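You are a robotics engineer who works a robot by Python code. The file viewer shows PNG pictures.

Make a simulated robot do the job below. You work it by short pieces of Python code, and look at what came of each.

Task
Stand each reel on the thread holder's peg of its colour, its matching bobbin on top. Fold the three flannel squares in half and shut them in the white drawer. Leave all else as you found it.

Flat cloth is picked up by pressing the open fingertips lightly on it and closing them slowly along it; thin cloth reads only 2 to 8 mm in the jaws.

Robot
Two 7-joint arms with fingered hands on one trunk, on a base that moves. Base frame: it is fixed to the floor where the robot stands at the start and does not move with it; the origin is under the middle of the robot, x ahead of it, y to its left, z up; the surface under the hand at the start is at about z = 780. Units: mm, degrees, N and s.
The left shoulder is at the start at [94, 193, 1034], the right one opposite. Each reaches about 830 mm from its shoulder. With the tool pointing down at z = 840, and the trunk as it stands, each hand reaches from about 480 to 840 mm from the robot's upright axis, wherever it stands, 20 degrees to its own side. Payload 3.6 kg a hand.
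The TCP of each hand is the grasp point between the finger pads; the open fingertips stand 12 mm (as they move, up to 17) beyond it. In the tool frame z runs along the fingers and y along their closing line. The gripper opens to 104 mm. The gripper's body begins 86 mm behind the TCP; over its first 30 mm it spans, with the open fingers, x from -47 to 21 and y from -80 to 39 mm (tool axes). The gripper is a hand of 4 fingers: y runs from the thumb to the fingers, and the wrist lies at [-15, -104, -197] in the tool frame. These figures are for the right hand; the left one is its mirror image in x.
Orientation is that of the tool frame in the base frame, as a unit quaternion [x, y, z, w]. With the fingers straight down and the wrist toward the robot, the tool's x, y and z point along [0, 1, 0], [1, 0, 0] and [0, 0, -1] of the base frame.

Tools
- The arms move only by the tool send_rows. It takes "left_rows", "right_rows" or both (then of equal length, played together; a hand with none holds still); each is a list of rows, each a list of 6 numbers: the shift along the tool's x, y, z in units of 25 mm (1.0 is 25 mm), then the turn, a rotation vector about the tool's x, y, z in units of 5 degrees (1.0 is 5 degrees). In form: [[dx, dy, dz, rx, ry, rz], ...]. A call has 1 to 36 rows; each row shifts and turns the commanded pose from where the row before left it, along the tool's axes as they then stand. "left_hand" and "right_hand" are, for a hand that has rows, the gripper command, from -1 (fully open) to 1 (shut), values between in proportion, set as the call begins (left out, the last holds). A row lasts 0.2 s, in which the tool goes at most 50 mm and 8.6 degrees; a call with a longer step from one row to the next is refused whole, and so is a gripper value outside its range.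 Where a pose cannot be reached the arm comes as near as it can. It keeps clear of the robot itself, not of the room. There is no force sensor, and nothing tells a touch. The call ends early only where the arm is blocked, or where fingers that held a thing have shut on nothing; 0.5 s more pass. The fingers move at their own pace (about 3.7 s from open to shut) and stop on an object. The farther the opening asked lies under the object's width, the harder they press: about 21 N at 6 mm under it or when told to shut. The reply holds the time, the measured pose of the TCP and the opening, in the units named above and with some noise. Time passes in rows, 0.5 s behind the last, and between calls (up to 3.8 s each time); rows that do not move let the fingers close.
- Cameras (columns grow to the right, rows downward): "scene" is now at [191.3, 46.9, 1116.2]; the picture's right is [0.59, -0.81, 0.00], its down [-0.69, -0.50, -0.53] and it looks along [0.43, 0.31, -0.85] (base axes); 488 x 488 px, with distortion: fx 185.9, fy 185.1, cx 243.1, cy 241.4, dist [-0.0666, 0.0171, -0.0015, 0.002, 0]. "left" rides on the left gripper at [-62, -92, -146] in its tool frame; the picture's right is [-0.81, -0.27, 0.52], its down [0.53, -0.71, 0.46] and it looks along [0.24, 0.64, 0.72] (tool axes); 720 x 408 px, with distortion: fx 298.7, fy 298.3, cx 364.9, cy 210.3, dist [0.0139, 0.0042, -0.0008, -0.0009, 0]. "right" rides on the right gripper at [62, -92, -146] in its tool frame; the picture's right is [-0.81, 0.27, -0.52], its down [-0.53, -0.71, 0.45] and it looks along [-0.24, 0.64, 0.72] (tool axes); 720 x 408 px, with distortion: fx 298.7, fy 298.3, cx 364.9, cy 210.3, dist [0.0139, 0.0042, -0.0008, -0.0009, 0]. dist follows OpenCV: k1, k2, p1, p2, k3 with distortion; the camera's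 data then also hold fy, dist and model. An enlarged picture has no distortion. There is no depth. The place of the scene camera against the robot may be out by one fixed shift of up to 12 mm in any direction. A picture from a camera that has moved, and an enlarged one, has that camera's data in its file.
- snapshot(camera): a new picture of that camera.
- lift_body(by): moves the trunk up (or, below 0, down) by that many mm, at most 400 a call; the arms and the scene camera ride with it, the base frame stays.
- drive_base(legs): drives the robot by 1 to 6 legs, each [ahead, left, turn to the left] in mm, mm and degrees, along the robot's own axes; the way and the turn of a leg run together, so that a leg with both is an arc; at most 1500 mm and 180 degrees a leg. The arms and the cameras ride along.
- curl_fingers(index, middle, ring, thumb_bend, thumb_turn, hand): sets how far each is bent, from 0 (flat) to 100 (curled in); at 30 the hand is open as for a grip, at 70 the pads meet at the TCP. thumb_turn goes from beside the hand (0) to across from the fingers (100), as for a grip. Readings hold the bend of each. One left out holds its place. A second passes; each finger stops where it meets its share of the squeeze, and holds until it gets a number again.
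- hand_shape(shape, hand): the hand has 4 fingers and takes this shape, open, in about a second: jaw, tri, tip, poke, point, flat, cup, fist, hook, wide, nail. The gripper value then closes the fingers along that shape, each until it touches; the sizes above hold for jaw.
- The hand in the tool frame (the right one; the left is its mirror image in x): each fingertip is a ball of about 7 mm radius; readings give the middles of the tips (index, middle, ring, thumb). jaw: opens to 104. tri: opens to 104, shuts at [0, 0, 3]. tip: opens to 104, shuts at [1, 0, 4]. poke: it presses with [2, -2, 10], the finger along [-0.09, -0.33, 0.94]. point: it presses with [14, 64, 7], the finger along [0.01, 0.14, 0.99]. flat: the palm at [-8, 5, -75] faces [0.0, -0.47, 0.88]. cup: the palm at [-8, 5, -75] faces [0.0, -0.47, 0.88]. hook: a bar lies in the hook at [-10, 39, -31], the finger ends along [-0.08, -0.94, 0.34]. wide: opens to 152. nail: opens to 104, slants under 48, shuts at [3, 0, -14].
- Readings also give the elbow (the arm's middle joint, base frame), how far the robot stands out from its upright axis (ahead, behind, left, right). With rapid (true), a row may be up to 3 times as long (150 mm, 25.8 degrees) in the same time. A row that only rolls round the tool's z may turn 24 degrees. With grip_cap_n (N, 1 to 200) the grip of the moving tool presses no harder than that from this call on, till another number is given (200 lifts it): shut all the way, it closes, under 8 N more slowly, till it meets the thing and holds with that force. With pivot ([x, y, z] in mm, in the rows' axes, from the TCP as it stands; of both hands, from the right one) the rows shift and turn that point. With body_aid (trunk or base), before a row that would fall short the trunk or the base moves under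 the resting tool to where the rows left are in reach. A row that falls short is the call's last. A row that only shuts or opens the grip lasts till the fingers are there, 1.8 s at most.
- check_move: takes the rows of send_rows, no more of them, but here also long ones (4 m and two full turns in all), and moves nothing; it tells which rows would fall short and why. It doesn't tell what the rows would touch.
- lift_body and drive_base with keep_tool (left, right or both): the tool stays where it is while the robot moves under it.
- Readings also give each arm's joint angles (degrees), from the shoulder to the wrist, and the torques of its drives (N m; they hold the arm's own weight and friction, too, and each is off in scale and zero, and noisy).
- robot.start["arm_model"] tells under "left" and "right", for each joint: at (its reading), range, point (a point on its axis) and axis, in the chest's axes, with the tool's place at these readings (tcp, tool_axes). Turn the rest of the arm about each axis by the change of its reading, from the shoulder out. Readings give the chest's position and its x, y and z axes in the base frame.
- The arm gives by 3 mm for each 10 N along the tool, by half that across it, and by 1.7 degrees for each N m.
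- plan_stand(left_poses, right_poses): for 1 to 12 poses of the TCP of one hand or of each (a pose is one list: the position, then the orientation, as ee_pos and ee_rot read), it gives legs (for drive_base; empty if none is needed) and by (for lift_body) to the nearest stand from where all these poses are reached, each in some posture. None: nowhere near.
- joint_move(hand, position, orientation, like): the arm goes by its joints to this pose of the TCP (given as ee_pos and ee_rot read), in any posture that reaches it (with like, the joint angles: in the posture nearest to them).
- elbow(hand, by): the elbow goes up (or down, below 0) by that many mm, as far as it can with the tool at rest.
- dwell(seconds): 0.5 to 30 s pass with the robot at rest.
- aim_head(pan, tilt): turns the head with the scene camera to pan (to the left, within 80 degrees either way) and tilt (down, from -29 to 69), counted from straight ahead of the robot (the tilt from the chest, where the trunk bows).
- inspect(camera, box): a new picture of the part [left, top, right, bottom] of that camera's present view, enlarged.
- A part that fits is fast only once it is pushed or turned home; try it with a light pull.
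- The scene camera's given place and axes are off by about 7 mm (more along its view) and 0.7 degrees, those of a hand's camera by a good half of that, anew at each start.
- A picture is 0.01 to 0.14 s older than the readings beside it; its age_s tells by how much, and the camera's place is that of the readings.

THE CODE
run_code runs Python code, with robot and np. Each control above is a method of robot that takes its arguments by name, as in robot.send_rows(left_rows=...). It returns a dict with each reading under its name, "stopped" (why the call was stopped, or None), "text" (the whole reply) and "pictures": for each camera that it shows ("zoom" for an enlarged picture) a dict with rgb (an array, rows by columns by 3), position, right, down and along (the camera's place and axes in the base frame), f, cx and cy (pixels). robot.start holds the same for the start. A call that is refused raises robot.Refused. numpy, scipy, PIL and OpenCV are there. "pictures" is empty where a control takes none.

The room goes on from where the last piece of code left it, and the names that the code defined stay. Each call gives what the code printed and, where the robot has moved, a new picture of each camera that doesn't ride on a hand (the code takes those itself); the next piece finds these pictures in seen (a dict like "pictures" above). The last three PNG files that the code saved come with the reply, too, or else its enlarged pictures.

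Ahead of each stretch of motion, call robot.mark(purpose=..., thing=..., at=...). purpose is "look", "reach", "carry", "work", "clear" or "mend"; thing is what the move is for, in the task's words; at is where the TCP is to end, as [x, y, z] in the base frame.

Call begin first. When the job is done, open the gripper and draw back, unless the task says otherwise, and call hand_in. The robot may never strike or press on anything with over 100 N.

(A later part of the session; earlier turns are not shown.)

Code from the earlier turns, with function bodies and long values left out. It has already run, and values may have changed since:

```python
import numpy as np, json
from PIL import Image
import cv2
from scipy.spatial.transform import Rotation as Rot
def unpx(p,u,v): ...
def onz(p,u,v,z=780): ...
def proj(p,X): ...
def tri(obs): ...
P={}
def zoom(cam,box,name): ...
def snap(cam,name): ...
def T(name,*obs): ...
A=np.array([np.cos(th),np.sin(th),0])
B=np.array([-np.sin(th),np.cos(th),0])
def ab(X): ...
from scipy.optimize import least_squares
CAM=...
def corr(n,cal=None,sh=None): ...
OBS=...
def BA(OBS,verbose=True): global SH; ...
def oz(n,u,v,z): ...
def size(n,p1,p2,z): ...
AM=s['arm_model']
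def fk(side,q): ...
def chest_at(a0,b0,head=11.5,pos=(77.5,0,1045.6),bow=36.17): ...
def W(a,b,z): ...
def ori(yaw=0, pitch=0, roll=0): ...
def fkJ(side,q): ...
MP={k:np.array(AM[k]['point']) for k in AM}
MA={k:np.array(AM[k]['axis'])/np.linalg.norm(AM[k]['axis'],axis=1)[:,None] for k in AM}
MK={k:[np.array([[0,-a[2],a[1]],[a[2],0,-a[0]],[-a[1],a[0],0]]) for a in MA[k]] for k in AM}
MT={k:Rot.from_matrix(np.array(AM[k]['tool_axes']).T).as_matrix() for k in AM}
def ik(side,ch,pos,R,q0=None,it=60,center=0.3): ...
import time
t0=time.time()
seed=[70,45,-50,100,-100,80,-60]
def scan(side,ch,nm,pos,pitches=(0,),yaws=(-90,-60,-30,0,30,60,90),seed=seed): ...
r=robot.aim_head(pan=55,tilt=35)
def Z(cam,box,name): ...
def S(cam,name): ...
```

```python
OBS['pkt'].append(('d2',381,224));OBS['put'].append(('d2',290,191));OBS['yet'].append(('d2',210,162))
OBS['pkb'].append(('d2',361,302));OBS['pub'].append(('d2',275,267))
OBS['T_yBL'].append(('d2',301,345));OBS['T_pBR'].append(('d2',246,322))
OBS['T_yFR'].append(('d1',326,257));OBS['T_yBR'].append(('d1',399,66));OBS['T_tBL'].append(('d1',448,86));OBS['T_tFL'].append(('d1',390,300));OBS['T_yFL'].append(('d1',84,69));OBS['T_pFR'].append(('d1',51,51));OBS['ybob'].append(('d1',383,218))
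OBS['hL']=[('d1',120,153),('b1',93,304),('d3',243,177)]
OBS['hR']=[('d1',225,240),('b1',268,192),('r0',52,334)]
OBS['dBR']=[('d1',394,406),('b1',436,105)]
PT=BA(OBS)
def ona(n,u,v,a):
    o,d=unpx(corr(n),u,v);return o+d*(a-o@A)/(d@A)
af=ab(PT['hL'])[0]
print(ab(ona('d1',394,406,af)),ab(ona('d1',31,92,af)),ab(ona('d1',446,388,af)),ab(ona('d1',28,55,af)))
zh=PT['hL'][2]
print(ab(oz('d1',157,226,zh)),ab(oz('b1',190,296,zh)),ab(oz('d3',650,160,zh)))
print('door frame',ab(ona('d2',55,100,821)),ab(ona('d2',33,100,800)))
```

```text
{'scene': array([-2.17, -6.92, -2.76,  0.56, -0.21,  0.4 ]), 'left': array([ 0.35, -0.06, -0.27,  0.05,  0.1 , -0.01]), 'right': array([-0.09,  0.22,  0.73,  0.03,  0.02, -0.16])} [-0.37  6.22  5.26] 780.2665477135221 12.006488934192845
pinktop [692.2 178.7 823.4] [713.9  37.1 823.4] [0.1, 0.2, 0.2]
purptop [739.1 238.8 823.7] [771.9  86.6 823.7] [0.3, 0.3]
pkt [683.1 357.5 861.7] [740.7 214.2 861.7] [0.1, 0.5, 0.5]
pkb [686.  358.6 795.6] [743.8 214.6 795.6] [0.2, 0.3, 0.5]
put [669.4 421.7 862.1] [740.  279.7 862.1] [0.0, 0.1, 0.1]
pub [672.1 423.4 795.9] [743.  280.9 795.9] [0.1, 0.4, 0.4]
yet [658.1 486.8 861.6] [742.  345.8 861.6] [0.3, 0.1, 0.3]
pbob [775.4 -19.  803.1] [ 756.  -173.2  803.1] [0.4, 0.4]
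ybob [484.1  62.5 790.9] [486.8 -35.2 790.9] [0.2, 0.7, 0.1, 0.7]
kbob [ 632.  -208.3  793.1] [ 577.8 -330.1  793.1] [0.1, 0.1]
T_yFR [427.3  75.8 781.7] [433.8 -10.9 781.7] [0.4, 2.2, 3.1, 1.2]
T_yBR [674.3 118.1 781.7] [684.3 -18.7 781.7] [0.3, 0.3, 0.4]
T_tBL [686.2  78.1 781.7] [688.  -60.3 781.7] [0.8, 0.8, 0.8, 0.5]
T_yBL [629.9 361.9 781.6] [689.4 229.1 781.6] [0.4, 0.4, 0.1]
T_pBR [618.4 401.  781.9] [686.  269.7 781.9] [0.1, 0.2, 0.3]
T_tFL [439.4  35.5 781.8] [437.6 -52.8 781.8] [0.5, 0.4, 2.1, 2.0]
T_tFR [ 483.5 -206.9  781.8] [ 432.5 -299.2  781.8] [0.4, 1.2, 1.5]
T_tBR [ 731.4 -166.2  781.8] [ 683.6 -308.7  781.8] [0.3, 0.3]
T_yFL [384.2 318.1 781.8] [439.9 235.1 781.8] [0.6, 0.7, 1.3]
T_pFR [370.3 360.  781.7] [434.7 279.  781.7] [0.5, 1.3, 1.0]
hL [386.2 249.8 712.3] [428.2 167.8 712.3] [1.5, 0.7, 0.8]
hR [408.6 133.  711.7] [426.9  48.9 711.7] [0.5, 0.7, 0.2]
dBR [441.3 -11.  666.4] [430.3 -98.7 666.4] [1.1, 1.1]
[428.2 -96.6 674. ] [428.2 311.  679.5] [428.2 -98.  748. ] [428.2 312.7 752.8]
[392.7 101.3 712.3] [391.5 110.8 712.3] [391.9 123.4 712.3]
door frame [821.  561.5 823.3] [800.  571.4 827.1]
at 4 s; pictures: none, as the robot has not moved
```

```python
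def scan(side,ch,nm,pos,pitches=(0,),yaws=(-90,-75,-60,-45,-30,-15,0,15,30,45,60),seed=seed):
    for pt in pitches:
        out=[]
        for y in yaws:
            q,e,mg,el=ik(side,ch,pos,ori(y,pt),seed)
            out.append('%4d'%mg if e<2 else '   x')
        print('  %-8s p%2d'%(nm,pt),' '.join(out))
for a0,b0,hd in [(160,250,11.5),(200,200,11.5),(180,180,25),(150,150,30)]:
    ch=chest_at(a0,b0,hd);print('stand',a0,b0,hd,'\n               -90  -75  -60  -45  -30  -15    0   15   30   45   60')
    for nm,pos in [('orpeg',W(743,479,905)),('orpeglow',W(743,479,830)),('pkpeg',W(743,215,830)),('purreel',W(773,87,815)),('purbob',W(777,-181,790)),('corner',W(777,-350,790)),('yreel',W(508,-346,815)),('bbob',W(683,-345,790)),('ybob',W(487,-35,790))]:
        scan('right',ch,nm,pos,(0,20))
```

```text
stand 160 250 11.5 
               -90  -75  -60  -45  -30  -15    0   15   30   45   60
  orpeg    p 0    x    x    x    x    x    x    1    7   11   14    x
  orpeg    p20    x    x    x    x    4   11   16   20   20   12    x
  orpeglow p 0    x    x    x    x    x    x    2    7   12   14    x
  orpeglow p20    x    x    x    x    4   11   16   20   21   12    x
  pkpeg    p 0    8   12   16   20   24   30   37   38   36   13    x
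  pkpeg    p20   13   17   21   26   32   31   34   39   23    x    x
  purreel  p 0   12   15   19   23   29   36   39   36   13    x    x
  purreel  p20   16   19   25   29   29   35   41   23    x    x    x
  purbob   p 0   21   26   33   35   38   31    7    x    x    x    x
  purbob   p20   28   27   28   36   48   17    x    x    x    x    x
  corner   p 0   29   42   43   36   13    x    x    x    x    x    x
  corner   p20   33   36   46   30    x    x    x    x    x    x    x
  yreel    p 0   28   28   27   23   22    x    x    x    x    x    x
  yreel    p20   23   25   23   24    x    x    x    x    x    x    x
  bbob     p 0   28   34   36   42   24    x    x    x    x    x    x
  bbob     p20   28   33   44   41    5    x    x    x    x    x    x
  ybob     p 0    x    x    x    x    x    x    x    x    x    x    x
  ybob     p20    x    x    x    x    x    x    x    3    x    x    x
stand 200 200 11.5 
               -90  -75  -60  -45  -30  -15    0   15   30   45   60
  orpeg    p 0    x    x    x    x    x    x    x    x    3    6    4
  orpeg    p20    x    x    x    x    x    2    8   12   14   12    x
  orpeglow p 0    x    x    x    x    x    x    x    x    3    6    7
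  orpeglow p20    x    x    x    x    x    2    8   12   14   13    x
  pkpeg    p 0    7   11   15   18   22   27   33   33   34   27    2
  pkpeg    p20   12   15   19   23   28   26   27   31   38   11    x
  purreel  p 0   11   14   17   20   25   31   31   32   27    3    x
  purreel  p20   14   17   20   26   25   26   30   36   12    x    x
  purbob   p 0   15   19   25   32   33   39   22    x    x    x    x
  purbob   p20   20   26   25   29   39   35    4    x    x    x    x
  corner   p 0   27   34   36   39   31    7    x    x    x    x    x
  corner   p20   28   30   37   50   18    x    x    x    x    x    x
  yreel    p 0   16   14   14   16   14    0    x    x    x    x    x
  yreel    p20    9   11   15   13    4    x    x    x    x    x    x
  bbob     p 0   20   28   34   39   42   16    x    x    x    x    x
  bbob     p20   27   30   36   42   21    x    x    x    x    x    x
  ybob     p 0    x    x    x    x    x    x    x    x    x    x    x
  ybob     p20    x    x    x    x    x    x    x    x    x    x    x
stand 180 180 25 
               -90  -75  -60  -45  -30  -15    0   15   30   45   60
  orpeg    p 0    x    x    x    x    x    1    9   15   19   23   11
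  orpeg    p20    x    x    x    2   10   18   24   28   30   29    1
  orpeglow p 0    x    x    x    x    x    1    9   15   20   23   15
  orpeglow p20    x    x    x    2   10   17   23   28   30   30    0
  pkpeg    p 0    8   10   13   16   19   23   28   27   28   29    5
  pkpeg    p20   11   13   16   19   23   21   22   26   32   15    x
  purreel  p 0    9   10   13   16   20   26   25   26   29    5    x
  purreel  p20   10   12   16   21   19   20   24   31   14    x    x
  purbob   p 0   11   16   23   32   34   36   26    x    x    x    x
  purbob   p20   18   25   26   31   35   40    1    x    x    x    x
  corner   p 0   25   33   37   44   37    8    x    x    x    x    x
  corner   p20   31   38   43   42   15    x    x    x    x    x    x
  yreel    p 0   14   10    7    4    3    4    x    x    x    x    x
  yreel    p20    6    1    0    4   10    x    x    x    x    x    x
  bbob     p 0   35   33   32   31   27   14    x    x    x    x    x
  bbob     p20   31   32   30   28   18    x    x    x    x    x    x
  ybob     p 0    x    x    x    x    x    x    x    x    x    x    x
  ybob     p20    x    x    x    x    x    x    x    x    x    x    x
stand 150 150 30 
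               -90  -75  -60  -45  -30  -15    0   15   30   45   60
  orpeg    p 0    x    x    x    x    x    x    7   14   19   23    5
  orpeg    p20    x    x    x    0   11   18   24   29   30   22    x
  orpeglow p 0    x    x    x    x    x    x    8   15   20   23    8
  orpeglow p20    x    x    x    0   10   18   24   29   31   23    x
  pkpeg    p 0    6    9   13   16   19   23   30   33   33   28    4
  pkpeg    p20   10   13   16   19   25   26   27   31   37   14    x
  purreel  p 0    8   10   13   16   21   27   30   30   29    5    x
  purreel  p20   10   12   16   23   24   24   28   34   15    x    x
  purbob   p 0   10   15   22   32   35   38   30    1    x    x    x
  purbob   p20   17   26   27   31   36   42    4    x    x    x    x
  corner   p 0   24   32   38   46   42   12    x    x    x    x    x
  corner   p20   34   40   41   39   20    x    x    x    x    x    x
  yreel    p 0   13    9    5    2    1    2    6    x    x    x    x
  yreel    p20    5    0    x    x    9   13    x    x    x    x    x
  bbob     p 0   32   32   31   29   27   22    x    x    x    x    x
  bbob     p20   30   30   29   27   24    x    x    x    x    x    x
  ybob     p 0    x    x    x    x    x    x    x    x    x    x    x
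  ybob     p20    x    x    x    x    x    x    x    x    x    x    x
at 4 s; pictures: none, as the robot has not moved
```

```python
from scipy.spatial.transform import Slerp
from scipy.interpolate import CubicSpline, PchipInterpolator
ST={'r':r}
def upd(r):
    if 'right_ee_pos' in r: ST['r']=r
    return r
def pose(side):
    r=ST['r'];return np.array(r[side+'_ee_pos'],float),Rot.from_quat(r[side+'_ee_rot']).as_matrix()
def chest():
    r=ST['r'];return np.array(r['chest position']),np.array(r['chest axes']).T
def dense(p0,R0,wps,rad=40):
    pts=[p0]+[np.array(w[0],float) for w in wps];Rs=[R0]
    for w in wps: Rs.append(Rs[-1] if len(w)<2 or w[1] is None else w[1])
    L=[max(np.linalg.norm(pts[i+1]-pts[i]),5.3*np.degrees(Rot.from_matrix(Rs[i].T@Rs[i+1]).magnitude()),1e-3) for i in range(len(wps))]
    u=np.r_[0,np.cumsum(L)];pts=np.array(pts)
    uu=np.linspace(0,u[-1],600)
    lin=lambda x:np.stack([np.interp(x,u,pts[:,k]) for k in range(3)],-1)
    X=lin(uu)
    for i in range(1,len(wps)):
        d=min(rad,L[i-1]*0.5,L[i]*0.5);m=(uu>u[i]-d)&(uu<u[i]+d);t=((uu[m]-u[i]+d)/(2*d))[:,None]
        X[m]=(1-t)**2*lin(u[i]-d)+2*t*(1-t)*pts[i]+t**2*lin(u[i]+d)
    return uu,X,Slerp(u,Rot.from_matrix(np.array(Rs)))
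def prof(n,ease=2.5):
    k=np.arange(n)+0.5;w=np.minimum(1,np.minimum(k,n-k)/ease+0.1);return np.cumsum(w)/w.sum(),w.max()/w.sum()
def nrows(L,v):
    n=1
    while prof(n)[1]*L>v: n+=1
    return n
def sample(D,n):
    uu,X,sl=D;f=np.minimum(prof(n)[0]*uu[-1],uu[-1])
    return np.stack([np.interp(f,uu,X[:,k]) for k in range(3)],-1),sl(f).as_matrix()
def torows(p,R,Ps,Rs):
    rows=[]
    for p2,R2 in zip(Ps,Rs):
        rows.append([float(x) for x in np.r_[R.T@(p2-p)/25,np.degrees(Rot.from_matrix(R.T@R2).as_rotvec())/5]]);p,R=p2,R2
    return rows
def brief(r,sides=('left','right')):
    print('t',r.get('time_s'),'stopped',r.get('stopped'))
    for sd in sides:
        p,R=pose(sd);print(sd,'abz',ab(p),'open',r[sd+'_opening'],'q',r[sd+'_joint angles'],'tips',r[sd+'_fingertips'],'elbow',ab(np.array(r[sd+'_elbow'])))
def gv(w): return float(np.clip(1-w/52,-1,1))
def plan(v=40,rad=40,**tg):
    D={sd:dense(*pose(sd),w,rad) for sd,w in tg.items() if w}
    n=max(nrows(d[0][-1],v) for d in D.values())
    return {sd+'_rows':torows(*pose(sd),*sample(d,n)) for sd,d in D.items()}
def go(left=None,right=None,v=40,rad=40,lh=None,rh=None,check=True,pad=0,**kw):
    rows=plan(v,rad,left=left,right=right)
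    for k in rows: rows[k]+= [[0]*6]*pad
    if check:
        c=robot.check_move(**rows)
        if 'short' in c['text'] and not ('no row' in c['text'].lower() or 'none' in c['text'].lower()):
            print('CHECK:',c['text']);return None
    if lh is not None: kw['left_hand']=lh
    if rh is not None: kw['right_hand']=rh
    r=upd(robot.send_rows(**rows,**kw));brief(r,[k[:-5] for k in rows]);return r
def mark(p,t,at): robot.mark(purpose=p,thing=t,at=[float(x) for x in at])
tgt=W(507.8,-346.5,885)
rows=plan(right=[(W(480,-230,905),ori(-14)),(tgt,ori(-20))])
print(len(rows['right_rows']));c=robot.check_move(**rows);print(c)
```

```text
9
{'stopped': None, 'text': 'every row is in reach\nright fingertips at the last pose, as now bent (base frame): [[625.0, -241.0, 882.0], [623.0, -258.0, 881.0], [621.0, -275.0, 885.0], [508.0, -229.0, 883.0]]', 'every row is in reach': '', 'right fingertips at the last pose, as now bent (base frame)': [[625.0, -241.0, 882.0], [623.0, -258.0, 881.0], [621.0, -275.0, 885.0], [508.0, -229.0, 883.0]], 'pictures': {}}
at 4 s; pictures: scene
```

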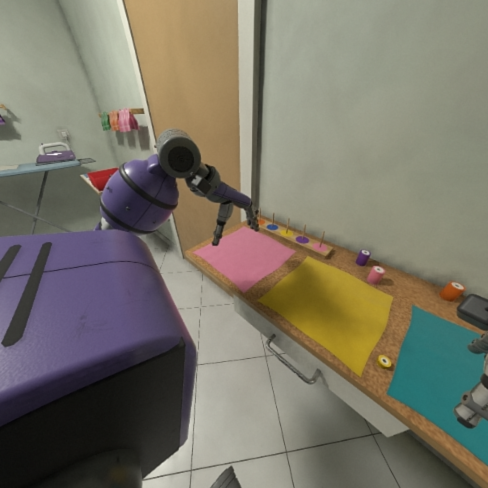

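```python
def go(left=None,right=None,v=40,rad=40,lh=None,rh=None,check=True,pad=0,**kw):
    rows=plan(v,rad,left=left,right=right)
    for k in rows: rows[k]+= [[0]*6]*pad
    if check:
        c=robot.check_move(**rows)
        if 'every row is in reach' not in c['text']:
            print('CHECK:',c['text']);raise RuntimeError('not in reach')
    if lh is not None: kw['left_hand']=lh
    if rh is not None: kw['right_hand']=rh
    r=upd(robot.send_rows(**rows,**kw));brief(r,[k[:-5] for k in rows]);return r
tgt=W(507.8,-346.5,872)
mark('reach','yellow reel',tgt)
r=upd(robot.hand_shape(shape='tri',hand='right'));print(r['right_fingertips'],r['right_bend'])
r=go(right=[(tgt,ori(-20))],rh=gv(58));print(r['right_bend'])
r=upd(robot.aim_head(pan=-5,tilt=40))
S('right','e0')
```

```text
[[7.9, 57.8, 3.7], [-8.8, 58.8, 4.3], [-25.1, -7.9, -51.1], [0.4, -60.0, 2.4]] [31.0, 30.0, 92.0, 30.0, 97.0]
t 6.8 stopped None
right abz [ 507.8 -347.3  872.2] open 57.4 q [128.2, 61.4, -85.6, 115.0, -119.4, 77.9, -115.9] tips [[8.7, 36.0, 3.5], [-8.5, 35.9, 4.0], [-24.6, -7.5, -55.1], [-0.1, -37.4, 2.9]] elbow [ 172.3 -497.3 1041. ]
[48.0, 48.0, 95.0, 48.0, 100.0]
at 8 s; pictures: scene, e0.png
```

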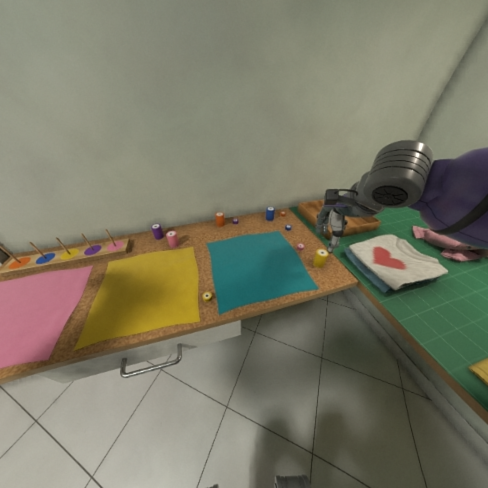

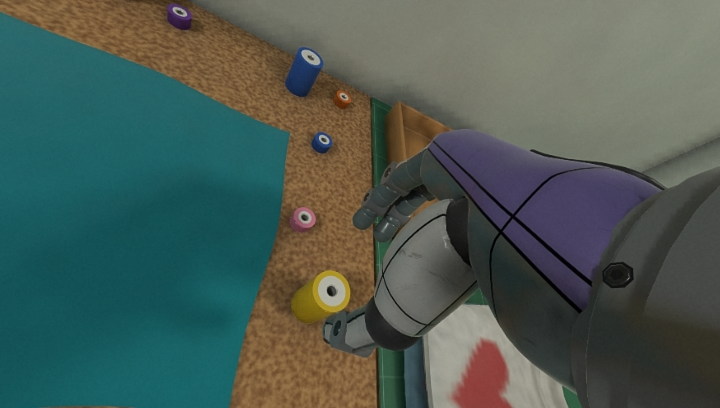

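```python
CNT=[0]
def zoomat(cam,base,X,half=None,name=None,save=False,zf=6):
    u,v=proj(corr(base),X)[0];H,Wd=P[base]['rgb'].shape[:2]
    hw,hh=Wd/zf/2,H/zf/2
    u=np.clip(u,hw,Wd-hw);v=np.clip(v,hh,H-hh)
    if name is None: CNT[0]+=1;name='z%d'%CNT[0]
    p=robot.inspect(camera=cam,box=[int(round(x)) for x in (u-hw,v-hh,u+hw,v+hh)])['pictures']['zoom'];P[name]=p;CAM[name]=cam
    if save: Image.fromarray(p['rgb']).save(name+'.png')
    return name
def label(n,X,rad=11,dbg=None):
    # white label disc near 3D point X -> centre pixel, ellipse
    p=corr(n);im=cv2.GaussianBlur(p['rgb'],(0,0),1.0).astype(float)
    u,v=proj(p,X)[0];dist=np.linalg.norm(X-p['position']);rp=rad*p['f']/dist
    mx=im.max(2);mn=im.min(2);sat=(mx-mn)/(mx+1)
    yy,xx=np.mgrid[:im.shape[0],:im.shape[1]];near=(xx-u)**2+(yy-v)**2<(rp*2.6)**2
    wv=np.percentile(mn[near&(sat<0.2)],90)
    m=((sat<0.25)&(mn>0.72*wv)&near).astype(np.uint8)
    m=cv2.morphologyEx(m,cv2.MORPH_OPEN,np.ones((3,3),np.uint8))
    cs,h=cv2.findContours(m,cv2.RETR_EXTERNAL,cv2.CHAIN_APPROX_NONE)
    best=None
    for c in cs:
        if len(c)<25: continue
        e=cv2.fitEllipse(c);ar=np.pi*e[1][0]*e[1][1]/4;fill=cv2.contourArea(c)/ar
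        sc=np.hypot(e[0][0]-u,e[0][1]-v)/rp+8*abs(1-fill)+3*abs(np.log(max(e[1])/2/rp))
        if best is None or sc<best[0]: best=(sc,e,c,fill)
    return best[1],best[2][:,0,:].astype(float),best[3]
def circ(n,c,z):
    p=corr(n);Q=np.array([onz(p,u,v,z) for u,v in c[::2]])
    f=lambda x:np.hypot(Q[:,0]-x[0],Q[:,1]-x[1])-x[2]
    o=least_squares(f,[*Q[:,:2].mean(0),8],loss='cauchy',f_scale=0.2)
    return np.r_[o.x[:2],z],o.x[2],np.std(f(o.x))
def find(cam,base,X,rad,key=None,save=False):
    n=zoomat(cam,base,X,save=save);e,c,fill=label(n,X,rad);C,rr,sd=circ(n,c,X[2])
    uv=proj(corr(n),C)[0]
    if key: OBS.setdefault(key,[]).append((n,uv[0],uv[1]))
    with np.printoptions(precision=1): print(key,cam,n,ab(C),'r %.2f sd %.2f fill %.2f'%(rr,sd,fill))
    return C
S('scene','s3')
ZR,ZB=823.4,791
IT={'yreel':oz('e0',331,291,ZR),'breel':oz('e0',310,57,ZR),'obob':oz('e0',344,97,ZB),'bbob':oz('e0',324,140,ZB),'kbob':oz('e0',305,217,ZB),'pbob':oz('e0',180,12,ZB)}
for k,X in IT.items():
    IT[k]=find('right','e0',X,10.7 if 'reel' in k else 6.5,k,save=(k in('yreel','kbob')))
    find('scene','s3',X,10.7 if 'reel' in k else 6.5,k)
for k,X in dict(oreel=W(780.5,-126,ZR),purptop=PT['purptop'],pinktop=PT['pinktop'],ybob=PT['ybob']).items():
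    find('scene','s3',X,6.5 if 'bob' in k else 10.7,k)
OBS['oreel'].append(('b2',280,128))
PT=BA(OBS)
```

```text
yreel right z1 [ 505.6 -347.3  823.4] r 10.75 sd 0.04 fill 1.00
yreel scene z2 [ 507.9 -347.1  823.4] r 9.98 sd 0.20 fill 1.00
breel right z3 [ 761.4 -309.5  823.4] r 10.82 sd 0.07 fill 1.00
breel scene z4 [ 764.2 -308.5  823.4] r 10.78 sd 0.31 fill 1.00
obob right z5 [ 770.1 -367.5  791. ] r 5.87 sd 0.10 fill 1.00
obob scene z6 [ 773.5 -367.3  791. ] r 4.34 sd 1.09 fill 0.56
bbob right z7 [ 682.3 -344.8  791. ] r 6.14 sd 0.06 fill 1.00
bbob scene z8 [ 685.4 -344.4  791. ] r 6.07 sd 0.23 fill 0.99
kbob right z9 [ 579.1 -332.3  791. ] r 6.25 sd 0.04 fill 1.00
kbob scene z10 [ 581.6 -332.1  791. ] r 5.97 sd 1.34 fill 0.68
pbob right z11 [ 775.6 -181.3  791. ] r 6.19 sd 0.06 fill 1.00
pbob scene z12 [ 777.7 -180.1  791. ] r 5.98 sd 1.51 fill 0.68
oreel scene z13 [ 781.8 -125.4  823.4] r 9.53 sd 0.40 fill 1.00
purptop scene z14 [771.8  86.7 823.7] r 10.81 sd 0.22 fill 1.00
pinktop scene z15 [714.2  37.5 823.4] r 10.89 sd 0.21 fill 1.00
ybob scene z16 [487.9 -35.1 790.9] r 5.61 sd 0.12 fill 1.00
{'scene': array([-1.73, -9.05, -3.07,  0.44, -0.13,  0.48]), 'left': array([-0.22,  0.51, -0.26,  0.05,  0.13, -0.01]), 'right': array([-0.02,  0.2 ,  0.39,  0.04,  0.05, -0.18])} [-2.11  6.57  4.78] 779.1694790006005 14.462364215863394
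pinktop [692.8 178.8 822.9] [714.5  37.1 822.9] [0.1, 0.4, 0.3, 0.1]
purptop [740.4 238.8 822.7] [773.2  86.4 822.7] [0.2, 0.3, 0.1]
pkt [684.4 358.1 860.7] [742.1 214.5 860.7] [0.1, 0.6, 0.5]
pkb [687.5 359.1 794.2] [745.3 214.9 794.2] [0.2, 0.3, 0.4]
put [670.9 422.5 861. ] [741.7 280.3 861. ] [0.0, 0.2, 0.2]
pub [673.6 424.3 794.4] [744.7 281.4 794.4] [0.1, 0.3, 0.3]
yet [660.  488.1 860.2] [744.  346.8 860.2] [0.3, 0.1, 0.3]
pbob [796.6 -22.8 791. ] [ 776.1 -181.1  791. ] [0.3, 0.4, 0.2, 0.2]
ybob [484.4  62.4 790.3] [487.1 -35.4 790.3] [0.2, 0.6, 0.4, 0.4, 0.4]
kbob [ 633.5 -210.2  791.6] [ 578.9 -332.3  791.6] [0.2, 0.6, 0.0, 0.5]
T_yFR [427.3  75.7 780.6] [433.8 -11.  780.6] [0.4, 2.4, 3.4, 1.4]
T_yBR [675.5 117.9 780.7] [685.4 -19.1 780.7] [0.7, 0.2, 0.7]
T_tBL [687.7  77.9 780.6] [689.4 -60.8 780.6] [0.5, 0.9, 1.2, 0.8]
T_yBL [630.9 362.4 780.4] [690.5 229.4 780.4] [0.4, 0.3, 0.1]
T_pBR [619.4 401.7 780.8] [687.  270.2 780.8] [0.1, 0.2, 0.2]
T_tFL [439.4  35.2 780.7] [437.6 -53.1 780.7] [0.6, 0.3, 2.2, 1.9]
T_tFR [ 483.4 -208.6  780.6] [ 432.1 -300.8  780.6] [0.3, 1.6, 1.8]
T_tBR [ 732.1 -167.8  780.7] [ 683.9 -310.4  780.7] [0.1, 0.1]
T_yFL [384.1 318.7 780.9] [440.  235.8 780.9] [0.7, 0.5, 1.1]
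T_pFR [370.2 360.9 780.7] [434.8 279.8 780.7] [0.6, 1.5, 1.1]
hL [385.9 250.2 711.9] [428.  168.3 711.9] [1.7, 0.8, 0.9]
hR [408.5 133.2 710.2] [426.9  49.1 710.2] [0.6, 0.6, 0.0]
dBR [440.  -11.5 666.7] [428.8 -99.  666.7] [1.2, 1.2]
yreel [ 564.2 -239.1  824.8] [ 505.2 -346.7  824.8] [0.1, 0.1]
breel [ 809.9 -151.5  822.6] [ 763.4 -309.9  822.6] [0.1, 0.1]
obob [ 828.4 -206.7  791.2] [ 770.6 -367.7  791.2] [0.2, 0.2]
bbob [ 737.9 -201.9  791.2] [ 682.8 -344.9  791.2] [0.3, 0.3]
oreel [787.6  31.8 824.9] [ 778.2 -125.9  824.9] [0.0, 0.0]
at 8 s; pictures: s3.png, z1.png, z9.png
```

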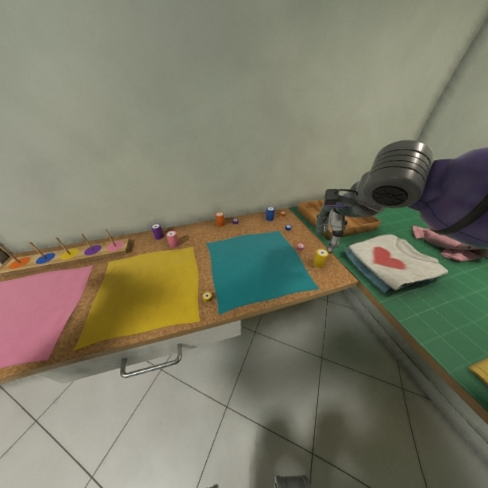

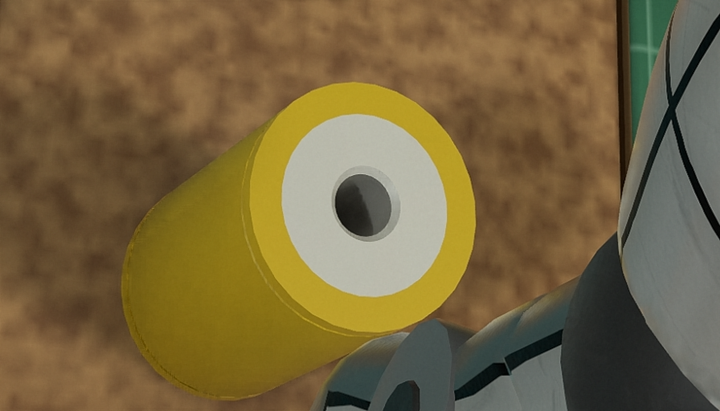

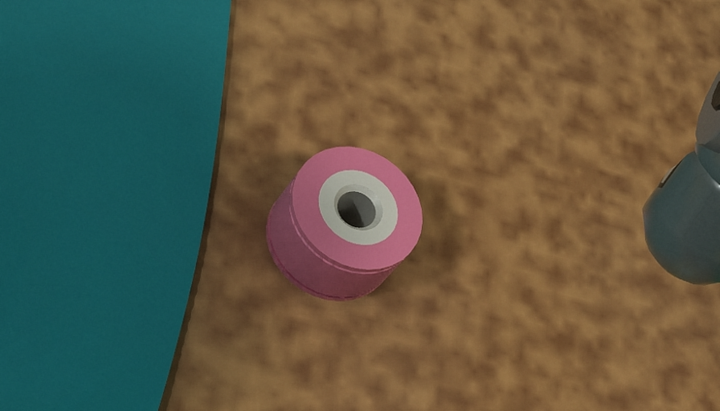

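```python
X=W(505.5,-347.1,814)
mark('reach','yellow reel',X)
r=go(right=[(X,ori(-20))],v=25,rh=gv(46))
S('right','e1')
C=find('right','e1',W(505.5,-347.1,823.4),10.8,'yreel',save=True)
p,R=pose('right');print('in tool',R.T@(C-p))
```

```text
t 9.6 stopped None
right abz [ 505.  -346.5  813.5] open 45.9 q [121.2, 61.8, -88.2, 116.0, -127.4, 73.0, -111.4] tips [[9.2, 29.5, 3.5], [-9.5, 30.3, 4.1], [-24.8, -6.6, -56.1], [-0.1, -31.5, 3.4]] elbow [ 170.1 -497.9 1019. ]
yreel right z17 [ 516.3 -354.9  823.4] r 29.70 sd 7.85 fill 0.97
in tool [-3.9 13.5 -9.9]
at 10 s; pictures: scene, e1.png, z17.png
```

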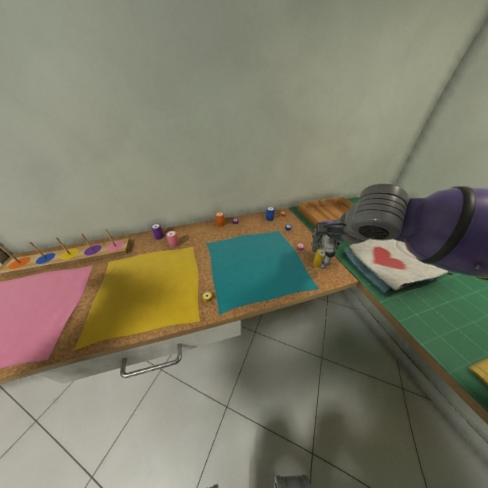

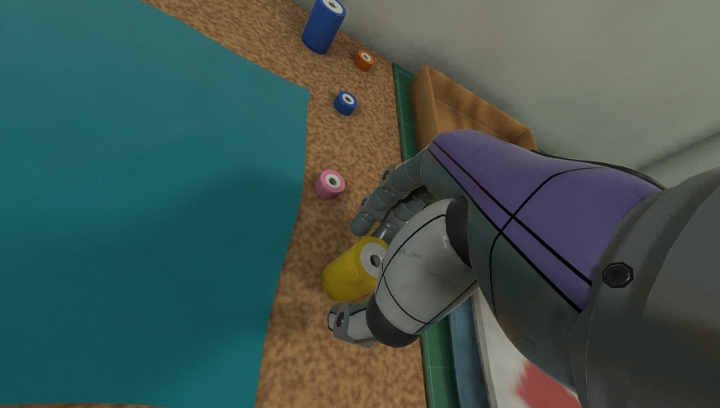

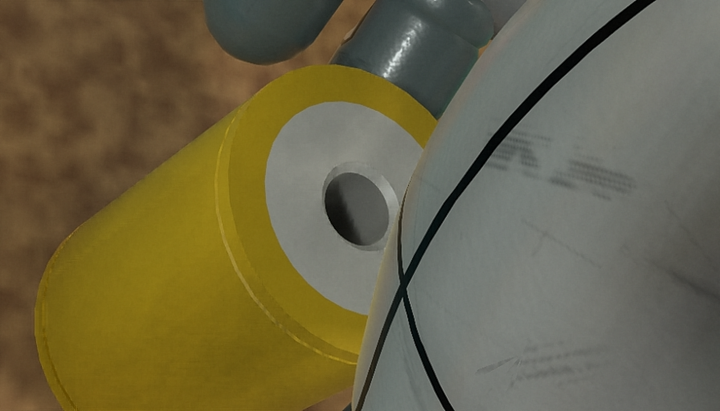

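```python
OBS['yreel'].pop()
def close(side,cap=6,n=3,g=1):
    r=upd(robot.send_rows(**{side+'_rows':[[0]*6]*n,side+'_hand':g,'grip_cap_n':cap}));brief(r,[side]);return r
r=close('right',6,2);print(r['text'])
S('right','e2');n=zoomat('right','e2',W(505.5,-347.1,805),save=True,zf=4)
```

```text
t 11.7 stopped None
right abz [ 504.9 -346.6  814. ] open 22.5 q [121.3, 61.8, -88.2, 116.0, -127.4, 73.1, -111.4] tips [[9.4, 14.0, 4.3], [-7.5, 17.4, 3.6], [-25.4, -5.7, -61.1], [1.0, -23.3, 2.9]] elbow [ 170.1 -497.9 1019. ]
time_s: 11.7
left_ee_pos: [398.2, 423.8, 921.4]
left_ee_rot: [0.708, 0.706, 0.001, 0.001]
left_opening: 103.7
left_shape: jaw
left_bend: [30.0, 30.0, 30.0, 30.0, 97.0]
left_fingertips: [[-6.5, 57.5, 3.3], [10.8, 57.9, 4.2], [27.6, 59.8, -0.4], [0.3, -59.0, 2.3]]
left_joint angles: [21.8, 65.6, 52.2, 125.2, 76.8, -97.0, 15.0]
left_joint torques: [6.32, 8.01, 6.31, 1.2, -0.1, 0.82, 0.09]
left_elbow: [84.0, 486.0, 924.0]
right_ee_pos: [563.9, -239.0, 814.0]
right_ee_rot: [0.759, 0.651, 0.001, 0.001]
right_opening: 22.5
right_shape: tri
right_bend: [64.0, 62.0, 99.0, 59.0, 100.0]
right_fingertips: [[9.4, 14.0, 4.3], [-7.5, 17.4, 3.6], [-25.4, -5.7, -61.1], [1.0, -23.3, 2.9]]
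right_joint angles: [121.3, 61.8, -88.2, 116.0, -127.4, 73.1, -111.4]
right_joint torques: [10.49, 0.5, 4.91, 0.62, -0.25, -0.1, 0.17]
right_elbow: [266.0, -454.0, 1019.0]
right joints allow a turn about the tool's z of: [310.0, -40.0]
trunk travel left (down, up): [-261.0, 275.0]
robot x, y, heading: [-0.1, -1.6, 0.2]
stands out: [620.0, 290.0, 550.0, 520.0]
chest position: [77.5, -0.0, 1045.0]
chest axes: [[0.807, 0.0, -0.5906], [0.0, 1.0, 0.0], [0.5906, 0.0, 0.807]]
head pan, tilt: [-5.1, 39.9]
at 12 s; pictures: scene, e2.png, z18.png
```

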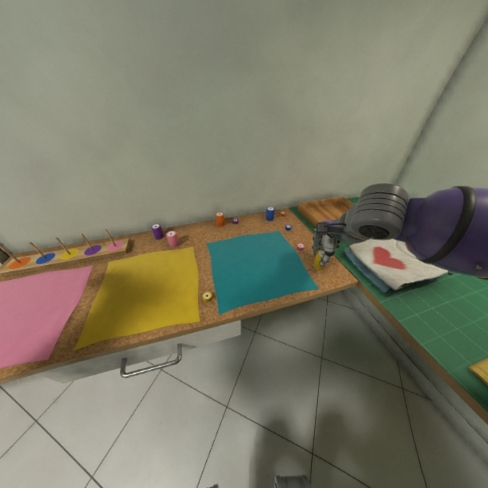

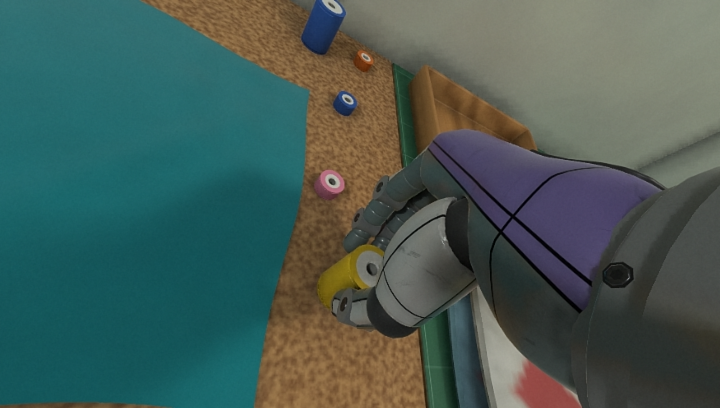

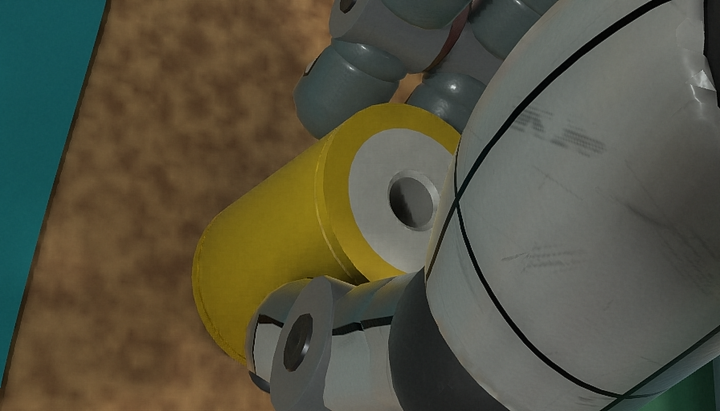

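```python
tests=[('orpeg',W(743,479,915),20,(0,15,30)),('orpeglow',W(743,479,830),20,(0,15,30)),('blpeg0',W(743,413,915),0,(15,30,45)),('pkpeg',W(743,215,830),0,(0,15)),('purreel',W(773,87,815),20,(-60,-45)),('oreel',W(779,-126,815),20,(-70,-60)),('obob',W(771,-368,790),20,(-70,-55)),('kbob',W(579,-332,790),0,(-60,-45,-30)),('ybob',W(487,-35,795),0,(-90,-60,0,30))]
for a0,b0,hd in [(150,220,20),(130,220,20),(110,220,20),(110,180,25),(90,200,25),(120,240,15),(130,150,25),(100,120,30)]:
    ch=chest_at(a0,b0,hd);o=[]
    for nm,pos,pt,ys in tests:
        ms=[(lambda t:t[2] if t[1]<2 else -9)(ik('right',ch,pos,ori(y,pt),seed)) for y in ys]
        q=ik('right',ch,pos,ori(ys[int(np.argmax(ms))],pt),seed)[0]
        o.append('%s %d(e%d)'%(nm,max(ms),q[3]))
    print(a0,b0,hd,' '.join(o))
print('box',ab(oz('e1',413,150,785)),ab(oz('e1',412,80,785)))
def cyl_pts(c,ax,r,h,cam_o,rl):
    # c: centre of top; ax: unit axis (up). returns list of 3D polylines
    e1=np.cross(ax,[0,1.,0]);e1/=np.linalg.norm(e1);e2=np.cross(ax,e1)
    w=cam_o-c;wx,wy=w@e1,w@e2;ph=np.arctan2(wy,wx);d=np.hypot(wx,wy);al=np.arccos(min(r/d,1))
    ring=lambda t,rr,cc:cc+rr*(np.cos(t)[:,None]*e1+np.sin(t)[:,None]*e2)
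    s_=np.linspace(0.05,0.95,int(h*0.8)+2)[:,None]
    return dict(top=ring(ph+np.linspace(al,2*np.pi-al,40),r,c),bot=ring(ph+np.linspace(-al,al,40),r,c-ax*h),
      s1=ring(np.array([ph+al]),r,c)-ax*h*s_,s2=ring(np.array([ph-al]),r,c)-ax*h*s_,lab=ring(np.linspace(0,2*np.pi,60),rl,c))
DIM={'reel':(15.0,43.0,10.8),'bob':(10.25,11.2,6.2)}
from scipy.ndimage import map_coordinates
def cmask(rgb,hue,tol,smin):
    hsv=cv2.cvtColor(cv2.GaussianBlur(rgb,(0,0),1.2),cv2.COLOR_RGB2HSV_FULL).astype(float)
    dh=np.abs((hsv[...,0]*360/256-hue+180)%360-180)
    return (dh<tol)&(hsv[...,1]/255>smin)
def overlay(n,c,ax,kind,name,pts=None):
    p=corr(n);im=p['rgb'].copy();r_,h,rl=DIM[kind]
    for k,Q in cyl_pts(c,ax,r_,h,p['position'],rl).items():
        for u,v in proj(p,Q): cv2.circle(im,(int(round(u)),int(round(v))),1,(0,255,0),-1)
    if pts is not None:
        for u,v in pts: cv2.circle(im,(int(round(u)),int(round(v))),1,(255,0,0),-1)
    Image.fromarray(im).save(name+'.png')
def fitcyl(ns,c0,ax0,kind,hue,tol=14,smin=0.5,name='fit',sig_t=6,sig_c=(5,5,3)):
    r_,h,rl=DIM[kind];x=np.zeros(5)
    def mk(x):
        ax=ax0+np.r_[np.radians(x[3:5]),0];return c0+x[:3],ax/np.linalg.norm(ax)
    ps={n:corr(n) for n in ns};ms={n:cv2.GaussianBlur(cmask(ps[n]['rgb'],hue,tol,smin).astype(np.float32),(0,0),1.0) for n in ns}
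    def model(x,p):
        c,ax=mk(x);return {k:proj(p,Q) for k,Q in cyl_pts(c,ax,r_,h,p['position'],rl).items()}
    for srch,fs in [(5,1.5),(3.5,.8),(2,.4),(1.2,.2),(.8,.12)]:
        data={}
        for n,p in ps.items():
            sc=p['f']/np.linalg.norm(c0-p['position']);M=model(x,p);c,ax=mk(x);mid=proj(p,c-ax*h/2)[0];ct=proj(p,c)[0]
            for k,uv in M.items():
                t=np.gradient(uv,axis=0);N=np.stack([t[:,1],-t[:,0]],1);N/=np.linalg.norm(N,axis=1)[:,None]+1e-9
                N*=np.sign(np.sum(N*((ct-uv) if k=='lab' else (uv-mid)),1))[:,None]
                ss=np.arange(-srch*sc,srch*sc,0.5);G=uv[:,None]+N[:,None]*ss[None,:,None]
                val=map_coordinates(ms[n],[G[...,1],G[...,0]],order=1,mode='nearest')
                idx=[];tg=[]
                for i in range(len(uv)):
                    j=np.where((val[i,:-1]>=.5)&(val[i,1:]<.5))[0]
                    if len(j): j=j[np.argmin(abs(ss[j]))];idx.append(i);tg.append(G[i,j]+N[i]*0.25)
                if idx: data[n,k]=(np.array(idx),np.array(tg),N[idx],sc)
        def res(x):
            Ms={n:model(x,p) for n,p in ps.items()}
            return np.concatenate([np.sum((Ms[n][k][i]-tg)*N,1)/sc for (n,k),(i,tg,N,sc) in data.items()]+[x[:3]/sig_c*fs,x[3:]/sig_t*fs])
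        o=least_squares(res,x,loss='cauchy',f_scale=fs,diff_step=None);x=o.x
    c,ax=mk(x);e=res(x)[:-5]
    overlay(ns[0],c,ax,kind,name,np.vstack([d[1] for (n,k),d in data.items() if n==ns[0]]))
    print('fit top',ab(c),'bottom',ab(c-ax*h),'tilt(a,b) deg',np.degrees([ax@A,ax@B]),'inl',int((abs(e)<.25).sum()),'/',len(e))
    return c,ax
hsv=cv2.cvtColor(P['z18']['rgb'],cv2.COLOR_RGB2HSV_FULL);print([hsv[v,u]*[360/256,1/255,1] for u,v in [(260,230),(380,115),(100,200),(200,130),(380,200)]])
p,R=pose('right');UP=np.array([0,0,1.])
c,ax=fitcyl(['z18'],p+R@np.array([-2.8,-2.8,-9.4]),UP,'reel',48,9,0.7);print(R.T@(c-p))
c,ax=fitcyl(['z1'],W(505.5,-347,823.4),UP,'reel',48,9,0.7,name='fit1')
c,ax=fitcyl(['z17'],W(505.5,-347,823.4),UP,'reel',48,9,0.7,name='fit2')
```

```text
150 220 20 orpeg 27(e68) orpeglow 28(e69) blpeg0 31(e79) pkpeg 35(e108) purreel 29(e113) oreel 28(e105) obob 53(e67) kbob 29(e112) ybob -9(e144)
130 220 20 orpeg 25(e61) orpeglow 26(e63) blpeg0 30(e73) pkpeg 40(e103) purreel 29(e108) oreel 28(e100) obob 50(e61) kbob 31(e109) ybob -9(e144)
110 220 20 orpeg 23(e60) orpeglow 23(e55) blpeg0 28(e67) pkpeg 42(e98) purreel 30(e103) oreel 29(e95) obob 47(e54) kbob 34(e105) ybob -9(e143)
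110 180 25 orpeg 23(e51) orpeglow 24(e52) blpeg0 29(e65) pkpeg 41(e100) purreel 30(e106) oreel 28(e100) obob 50(e68) kbob 29(e113) ybob -9(e144)
90 200 25 orpeg 25(e56) orpeglow 26(e57) blpeg0 31(e63) pkpeg 42(e96) purreel 30(e102) oreel 29(e94) obob 49(e55) kbob 31(e106) ybob -9(e141)
120 240 15 orpeg 20(e61) orpeglow 20(e62) blpeg0 25(e67) pkpeg 42(e98) purreel 30(e102) oreel 30(e92) obob 43(e53) kbob 41(e102) ybob 0(e142)
130 150 25 orpeg 19(e49) orpeglow 19(e51) blpeg0 24(e63) pkpeg 40(e101) purreel 27(e109) oreel 27(e108) obob 46(e80) kbob 24(e119) ybob -9(e144)
100 120 30 orpeg 16(e40) orpeglow 17(e42) blpeg0 23(e51) pkpeg 40(e95) purreel 28(e103) oreel 28(e105) obob 47(e80) kbob 23(e120) ybob 1(e142)
box [ 659.2 -426.9  785. ] [ 789.5 -442.8  785. ]
[array([ 49.2,   0.8, 126. ]), array([ 47.8,   0.8, 110. ]), array([32.3,  0.5, 96. ]), array([33.8,  0.5, 94. ]), array([ 77.3,   0.1, 116. ])]
fit top [ 498.9 -344.3  824.4] bottom [ 498.5 -344.2  781.4] tilt(a,b) deg [ 0.6 -0.1] inl 84 / 113
[  0.1  -6.4 -10.4]
fit top [ 507.9 -350.6  818.4] bottom [ 506.5 -348.7  775.5] tilt(a,b) deg [ 1.7 -2.6] inl 161 / 187
fit top [ 504.9 -346.8  823.9] bottom [ 504.6 -346.9  780.9] tilt(a,b) deg [0.4 0.2] inl 93 / 125
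at 12 s; pictures: fit.png, fit1.png, fit2.png
```

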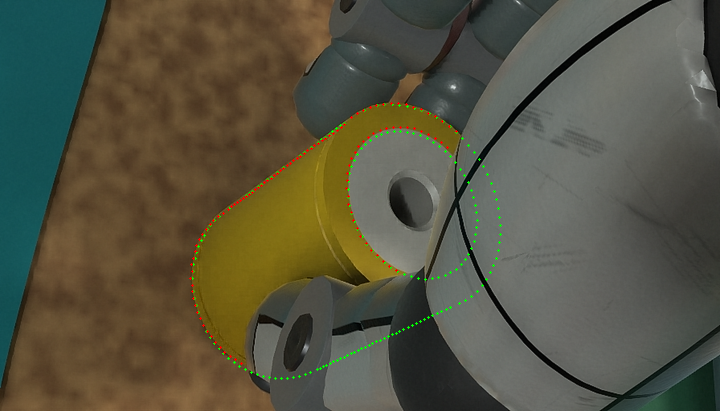

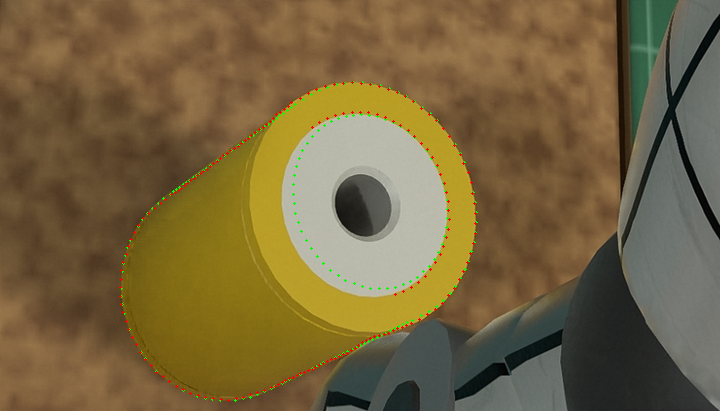

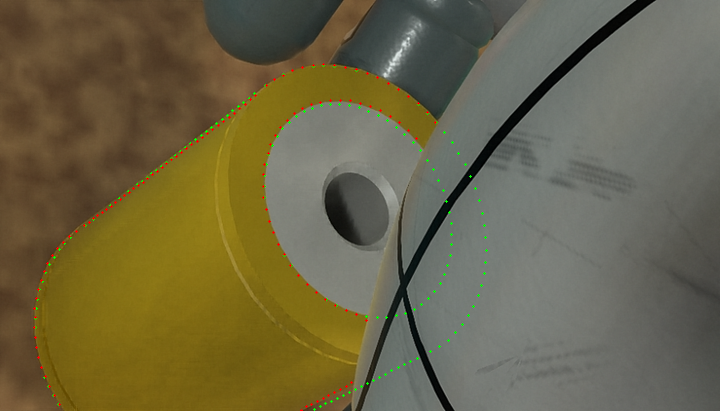

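```python
def fitcyl(ns,c0,ax0,kind,hue,tol=14,smin=0.5,name='fit',sig_t=6,sig_c=(5,5,3),sig_d=1e-3,quiet=False,srch0=5):
    D0=np.array(DIM[kind]);x=np.zeros(8)
    def mk(x):
        ax=ax0+np.r_[np.radians(x[3:5]),0];return c0+x[:3],ax/np.linalg.norm(ax)
    ps={n:corr(n) for n in ns};ms={n:cv2.GaussianBlur(cmask(ps[n]['rgb'],hue,tol,smin).astype(np.float32),(0,0),1.0) for n in ns}
    def model(x,p):
        c,ax=mk(x);r_,h,rl=D0+x[5:]
        return {k:proj(p,Q) for k,Q in cyl_pts(c,ax,r_,h,p['position'],rl).items()}
    for srch,fs in [(srch0,1.5),(3.5,.8),(2,.4),(1.2,.2),(.8,.12),(.6,.1)]:
        data={}
        for n,p in ps.items():
            sc=p['f']/np.linalg.norm(c0-p['position']);M=model(x,p);c,ax=mk(x);mid=proj(p,c-ax*D0[1]/2)[0];ct=proj(p,c)[0]
            for k,uv in M.items():
                t=np.gradient(uv,axis=0);N=np.stack([t[:,1],-t[:,0]],1);N/=np.linalg.norm(N,axis=1)[:,None]+1e-9
                N*=np.sign(np.sum(N*((ct-uv) if k=='lab' else (uv-mid)),1))[:,None]
                ss=np.arange(-srch*sc,srch*sc,0.5);G=uv[:,None]+N[:,None]*ss[None,:,None]
                val=map_coordinates(ms[n],[G[...,1],G[...,0]],order=1,mode='nearest')
                idx=[];tg=[]
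                for i in range(len(uv)):
                    j=np.where((val[i,:-1]>=.5)&(val[i,1:]<.5))[0]
                    if len(j): j=j[np.argmin(abs(ss[j]))];idx.append(i);tg.append(G[i,j]+N[i]*0.25)
                if idx: data[n,k]=(np.array(idx),np.array(tg),N[idx],sc)
        def res(x):
            Ms={n:model(x,p) for n,p in ps.items()}
            e=np.concatenate([np.sum((Ms[n][k][i]-tg)*N,1)/sc for (n,k),(i,tg,N,sc) in data.items()])/fs
            e=np.sign(e)*np.sqrt(np.log1p(e*e))*0.5
            return np.r_[e,x[:3]/sig_c,x[3:5]/sig_t,x[5:]/sig_d]
        o=least_squares(res,x,x_scale=np.r_[1,1,1,1,1,np.ones(3)*np.minimum(1,sig_d)]);x=o.x
    c,ax=mk(x);e=res(x)[:-8]
    old=DIM[kind];DIM[kind]=tuple(D0+x[5:])
    if name: overlay(ns[0],c,ax,kind,name,np.vstack([d[1] for (n,k),d in data.items() if n==ns[0]]))
    DIM[kind]=old
    if not quiet:
        print('fit top',ab(c),'bottom',ab(c-ax*D0[1]),'tilt(a,b) deg',np.degrees([ax@A,ax@B]),'inl',int((abs(e)<.6).sum()),'/',len(e), np.round(D0+x[5:],2).tolist() if np.max(sig_d)>.01 else '')
    return c,ax
def cyl_pts(c,ax,r,h,cam_o,rl):
    e1=np.cross(ax,[0,1.,0]);e1/=np.linalg.norm(e1);e2=np.cross(ax,e1)
    w=cam_o-c;wx,wy=w@e1,w@e2;ph=np.arctan2(wy,wx);d=np.hypot(wx,wy);al=np.arccos(min(r/d,1))
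    ring=lambda t,rr,cc:cc+rr*(np.cos(t)[:,None]*e1+np.sin(t)[:,None]*e2)
    s_=np.linspace(0.05,0.95,36 if h>25 else 10)[:,None]
    return dict(top=ring(ph+np.linspace(al,2*np.pi-al,40),r,c),bot=ring(ph+np.linspace(-al,al,40),r,c-ax*h),
      s1=ring(np.array([ph+al]),r,c)-ax*h*s_,s2=ring(np.array([ph-al]),r,c)-ax*h*s_,lab=ring(np.linspace(0,2*np.pi,60),rl,c))
DIM['reel']=(14.7,43,10.75)
c,ax=fitcyl(['z17','z1'],W(505.5,-347,823.4),UP,'reel',48,9,0.55,name='fit1',sig_t=.01,sig_d=1.0)
c,ax=fitcyl(['z1'],W(505.5,-347,823.4),UP,'reel',48,9,0.55,name=None,sig_t=.01,sig_d=1.0,sig_c=(5,5,.01))
hsv=cv2.cvtColor(P['z9']['rgb'],cv2.COLOR_RGB2HSV_FULL);print([hsv[v,u]*[360/256,1/255,1] for u,v in [(290,250),(400,240),(100,200),(330,280)]])
c,ax=fitcyl(['z9'],W(579,-332.3,791),UP,'bob',342,16,0.22,name='fit2',sig_t=.01,sig_d=1.0,sig_c=(5,5,.01))
# fingertip check
def tipover(n,r,pos,R,name):
    p=corr(n);im=p['rgb'].copy()
    for t in r:
        X=pos+R@np.array(t);u,v=proj(p,X)[0];rr=7*p['f']/((X-p['position'])@p['along'])
        cv2.circle(im,(int(u),int(v)),int(rr),(0,255,0),1)
    Image.fromarray(im).save(name+'.png')
p,R=pose('right');tipover('z18',ST['r']['right_fingertips'],p,R,'fit3')
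```

```text
fit top [ 506.3 -348.3  821.7] bottom [ 506.3 -348.3  778.7] tilt(a,b) deg [-0. -0.] inl 311 / 336 [15.15, 44.15, 11.12]
fit top [ 505.7 -347.5  823.4] bottom [ 505.7 -347.5  780.4] tilt(a,b) deg [-0. -0.] inl 193 / 212 [15.04, 43.65, 11.04]
[array([345.9,   0.4, 110. ]), array([343.1,   0.4, 180. ]), array([184.2,   0.7,  88. ]), array([351.6,   0.5, 105. ])]
fit top [ 579.2 -332.5  791. ] bottom [ 579.2 -332.5  779.8] tilt(a,b) deg [-0.  0.] inl 144 / 151 [10.18, 11.48, 6.3]
at 12 s; pictures: fit1.png, fit2.png, fit3.png
```

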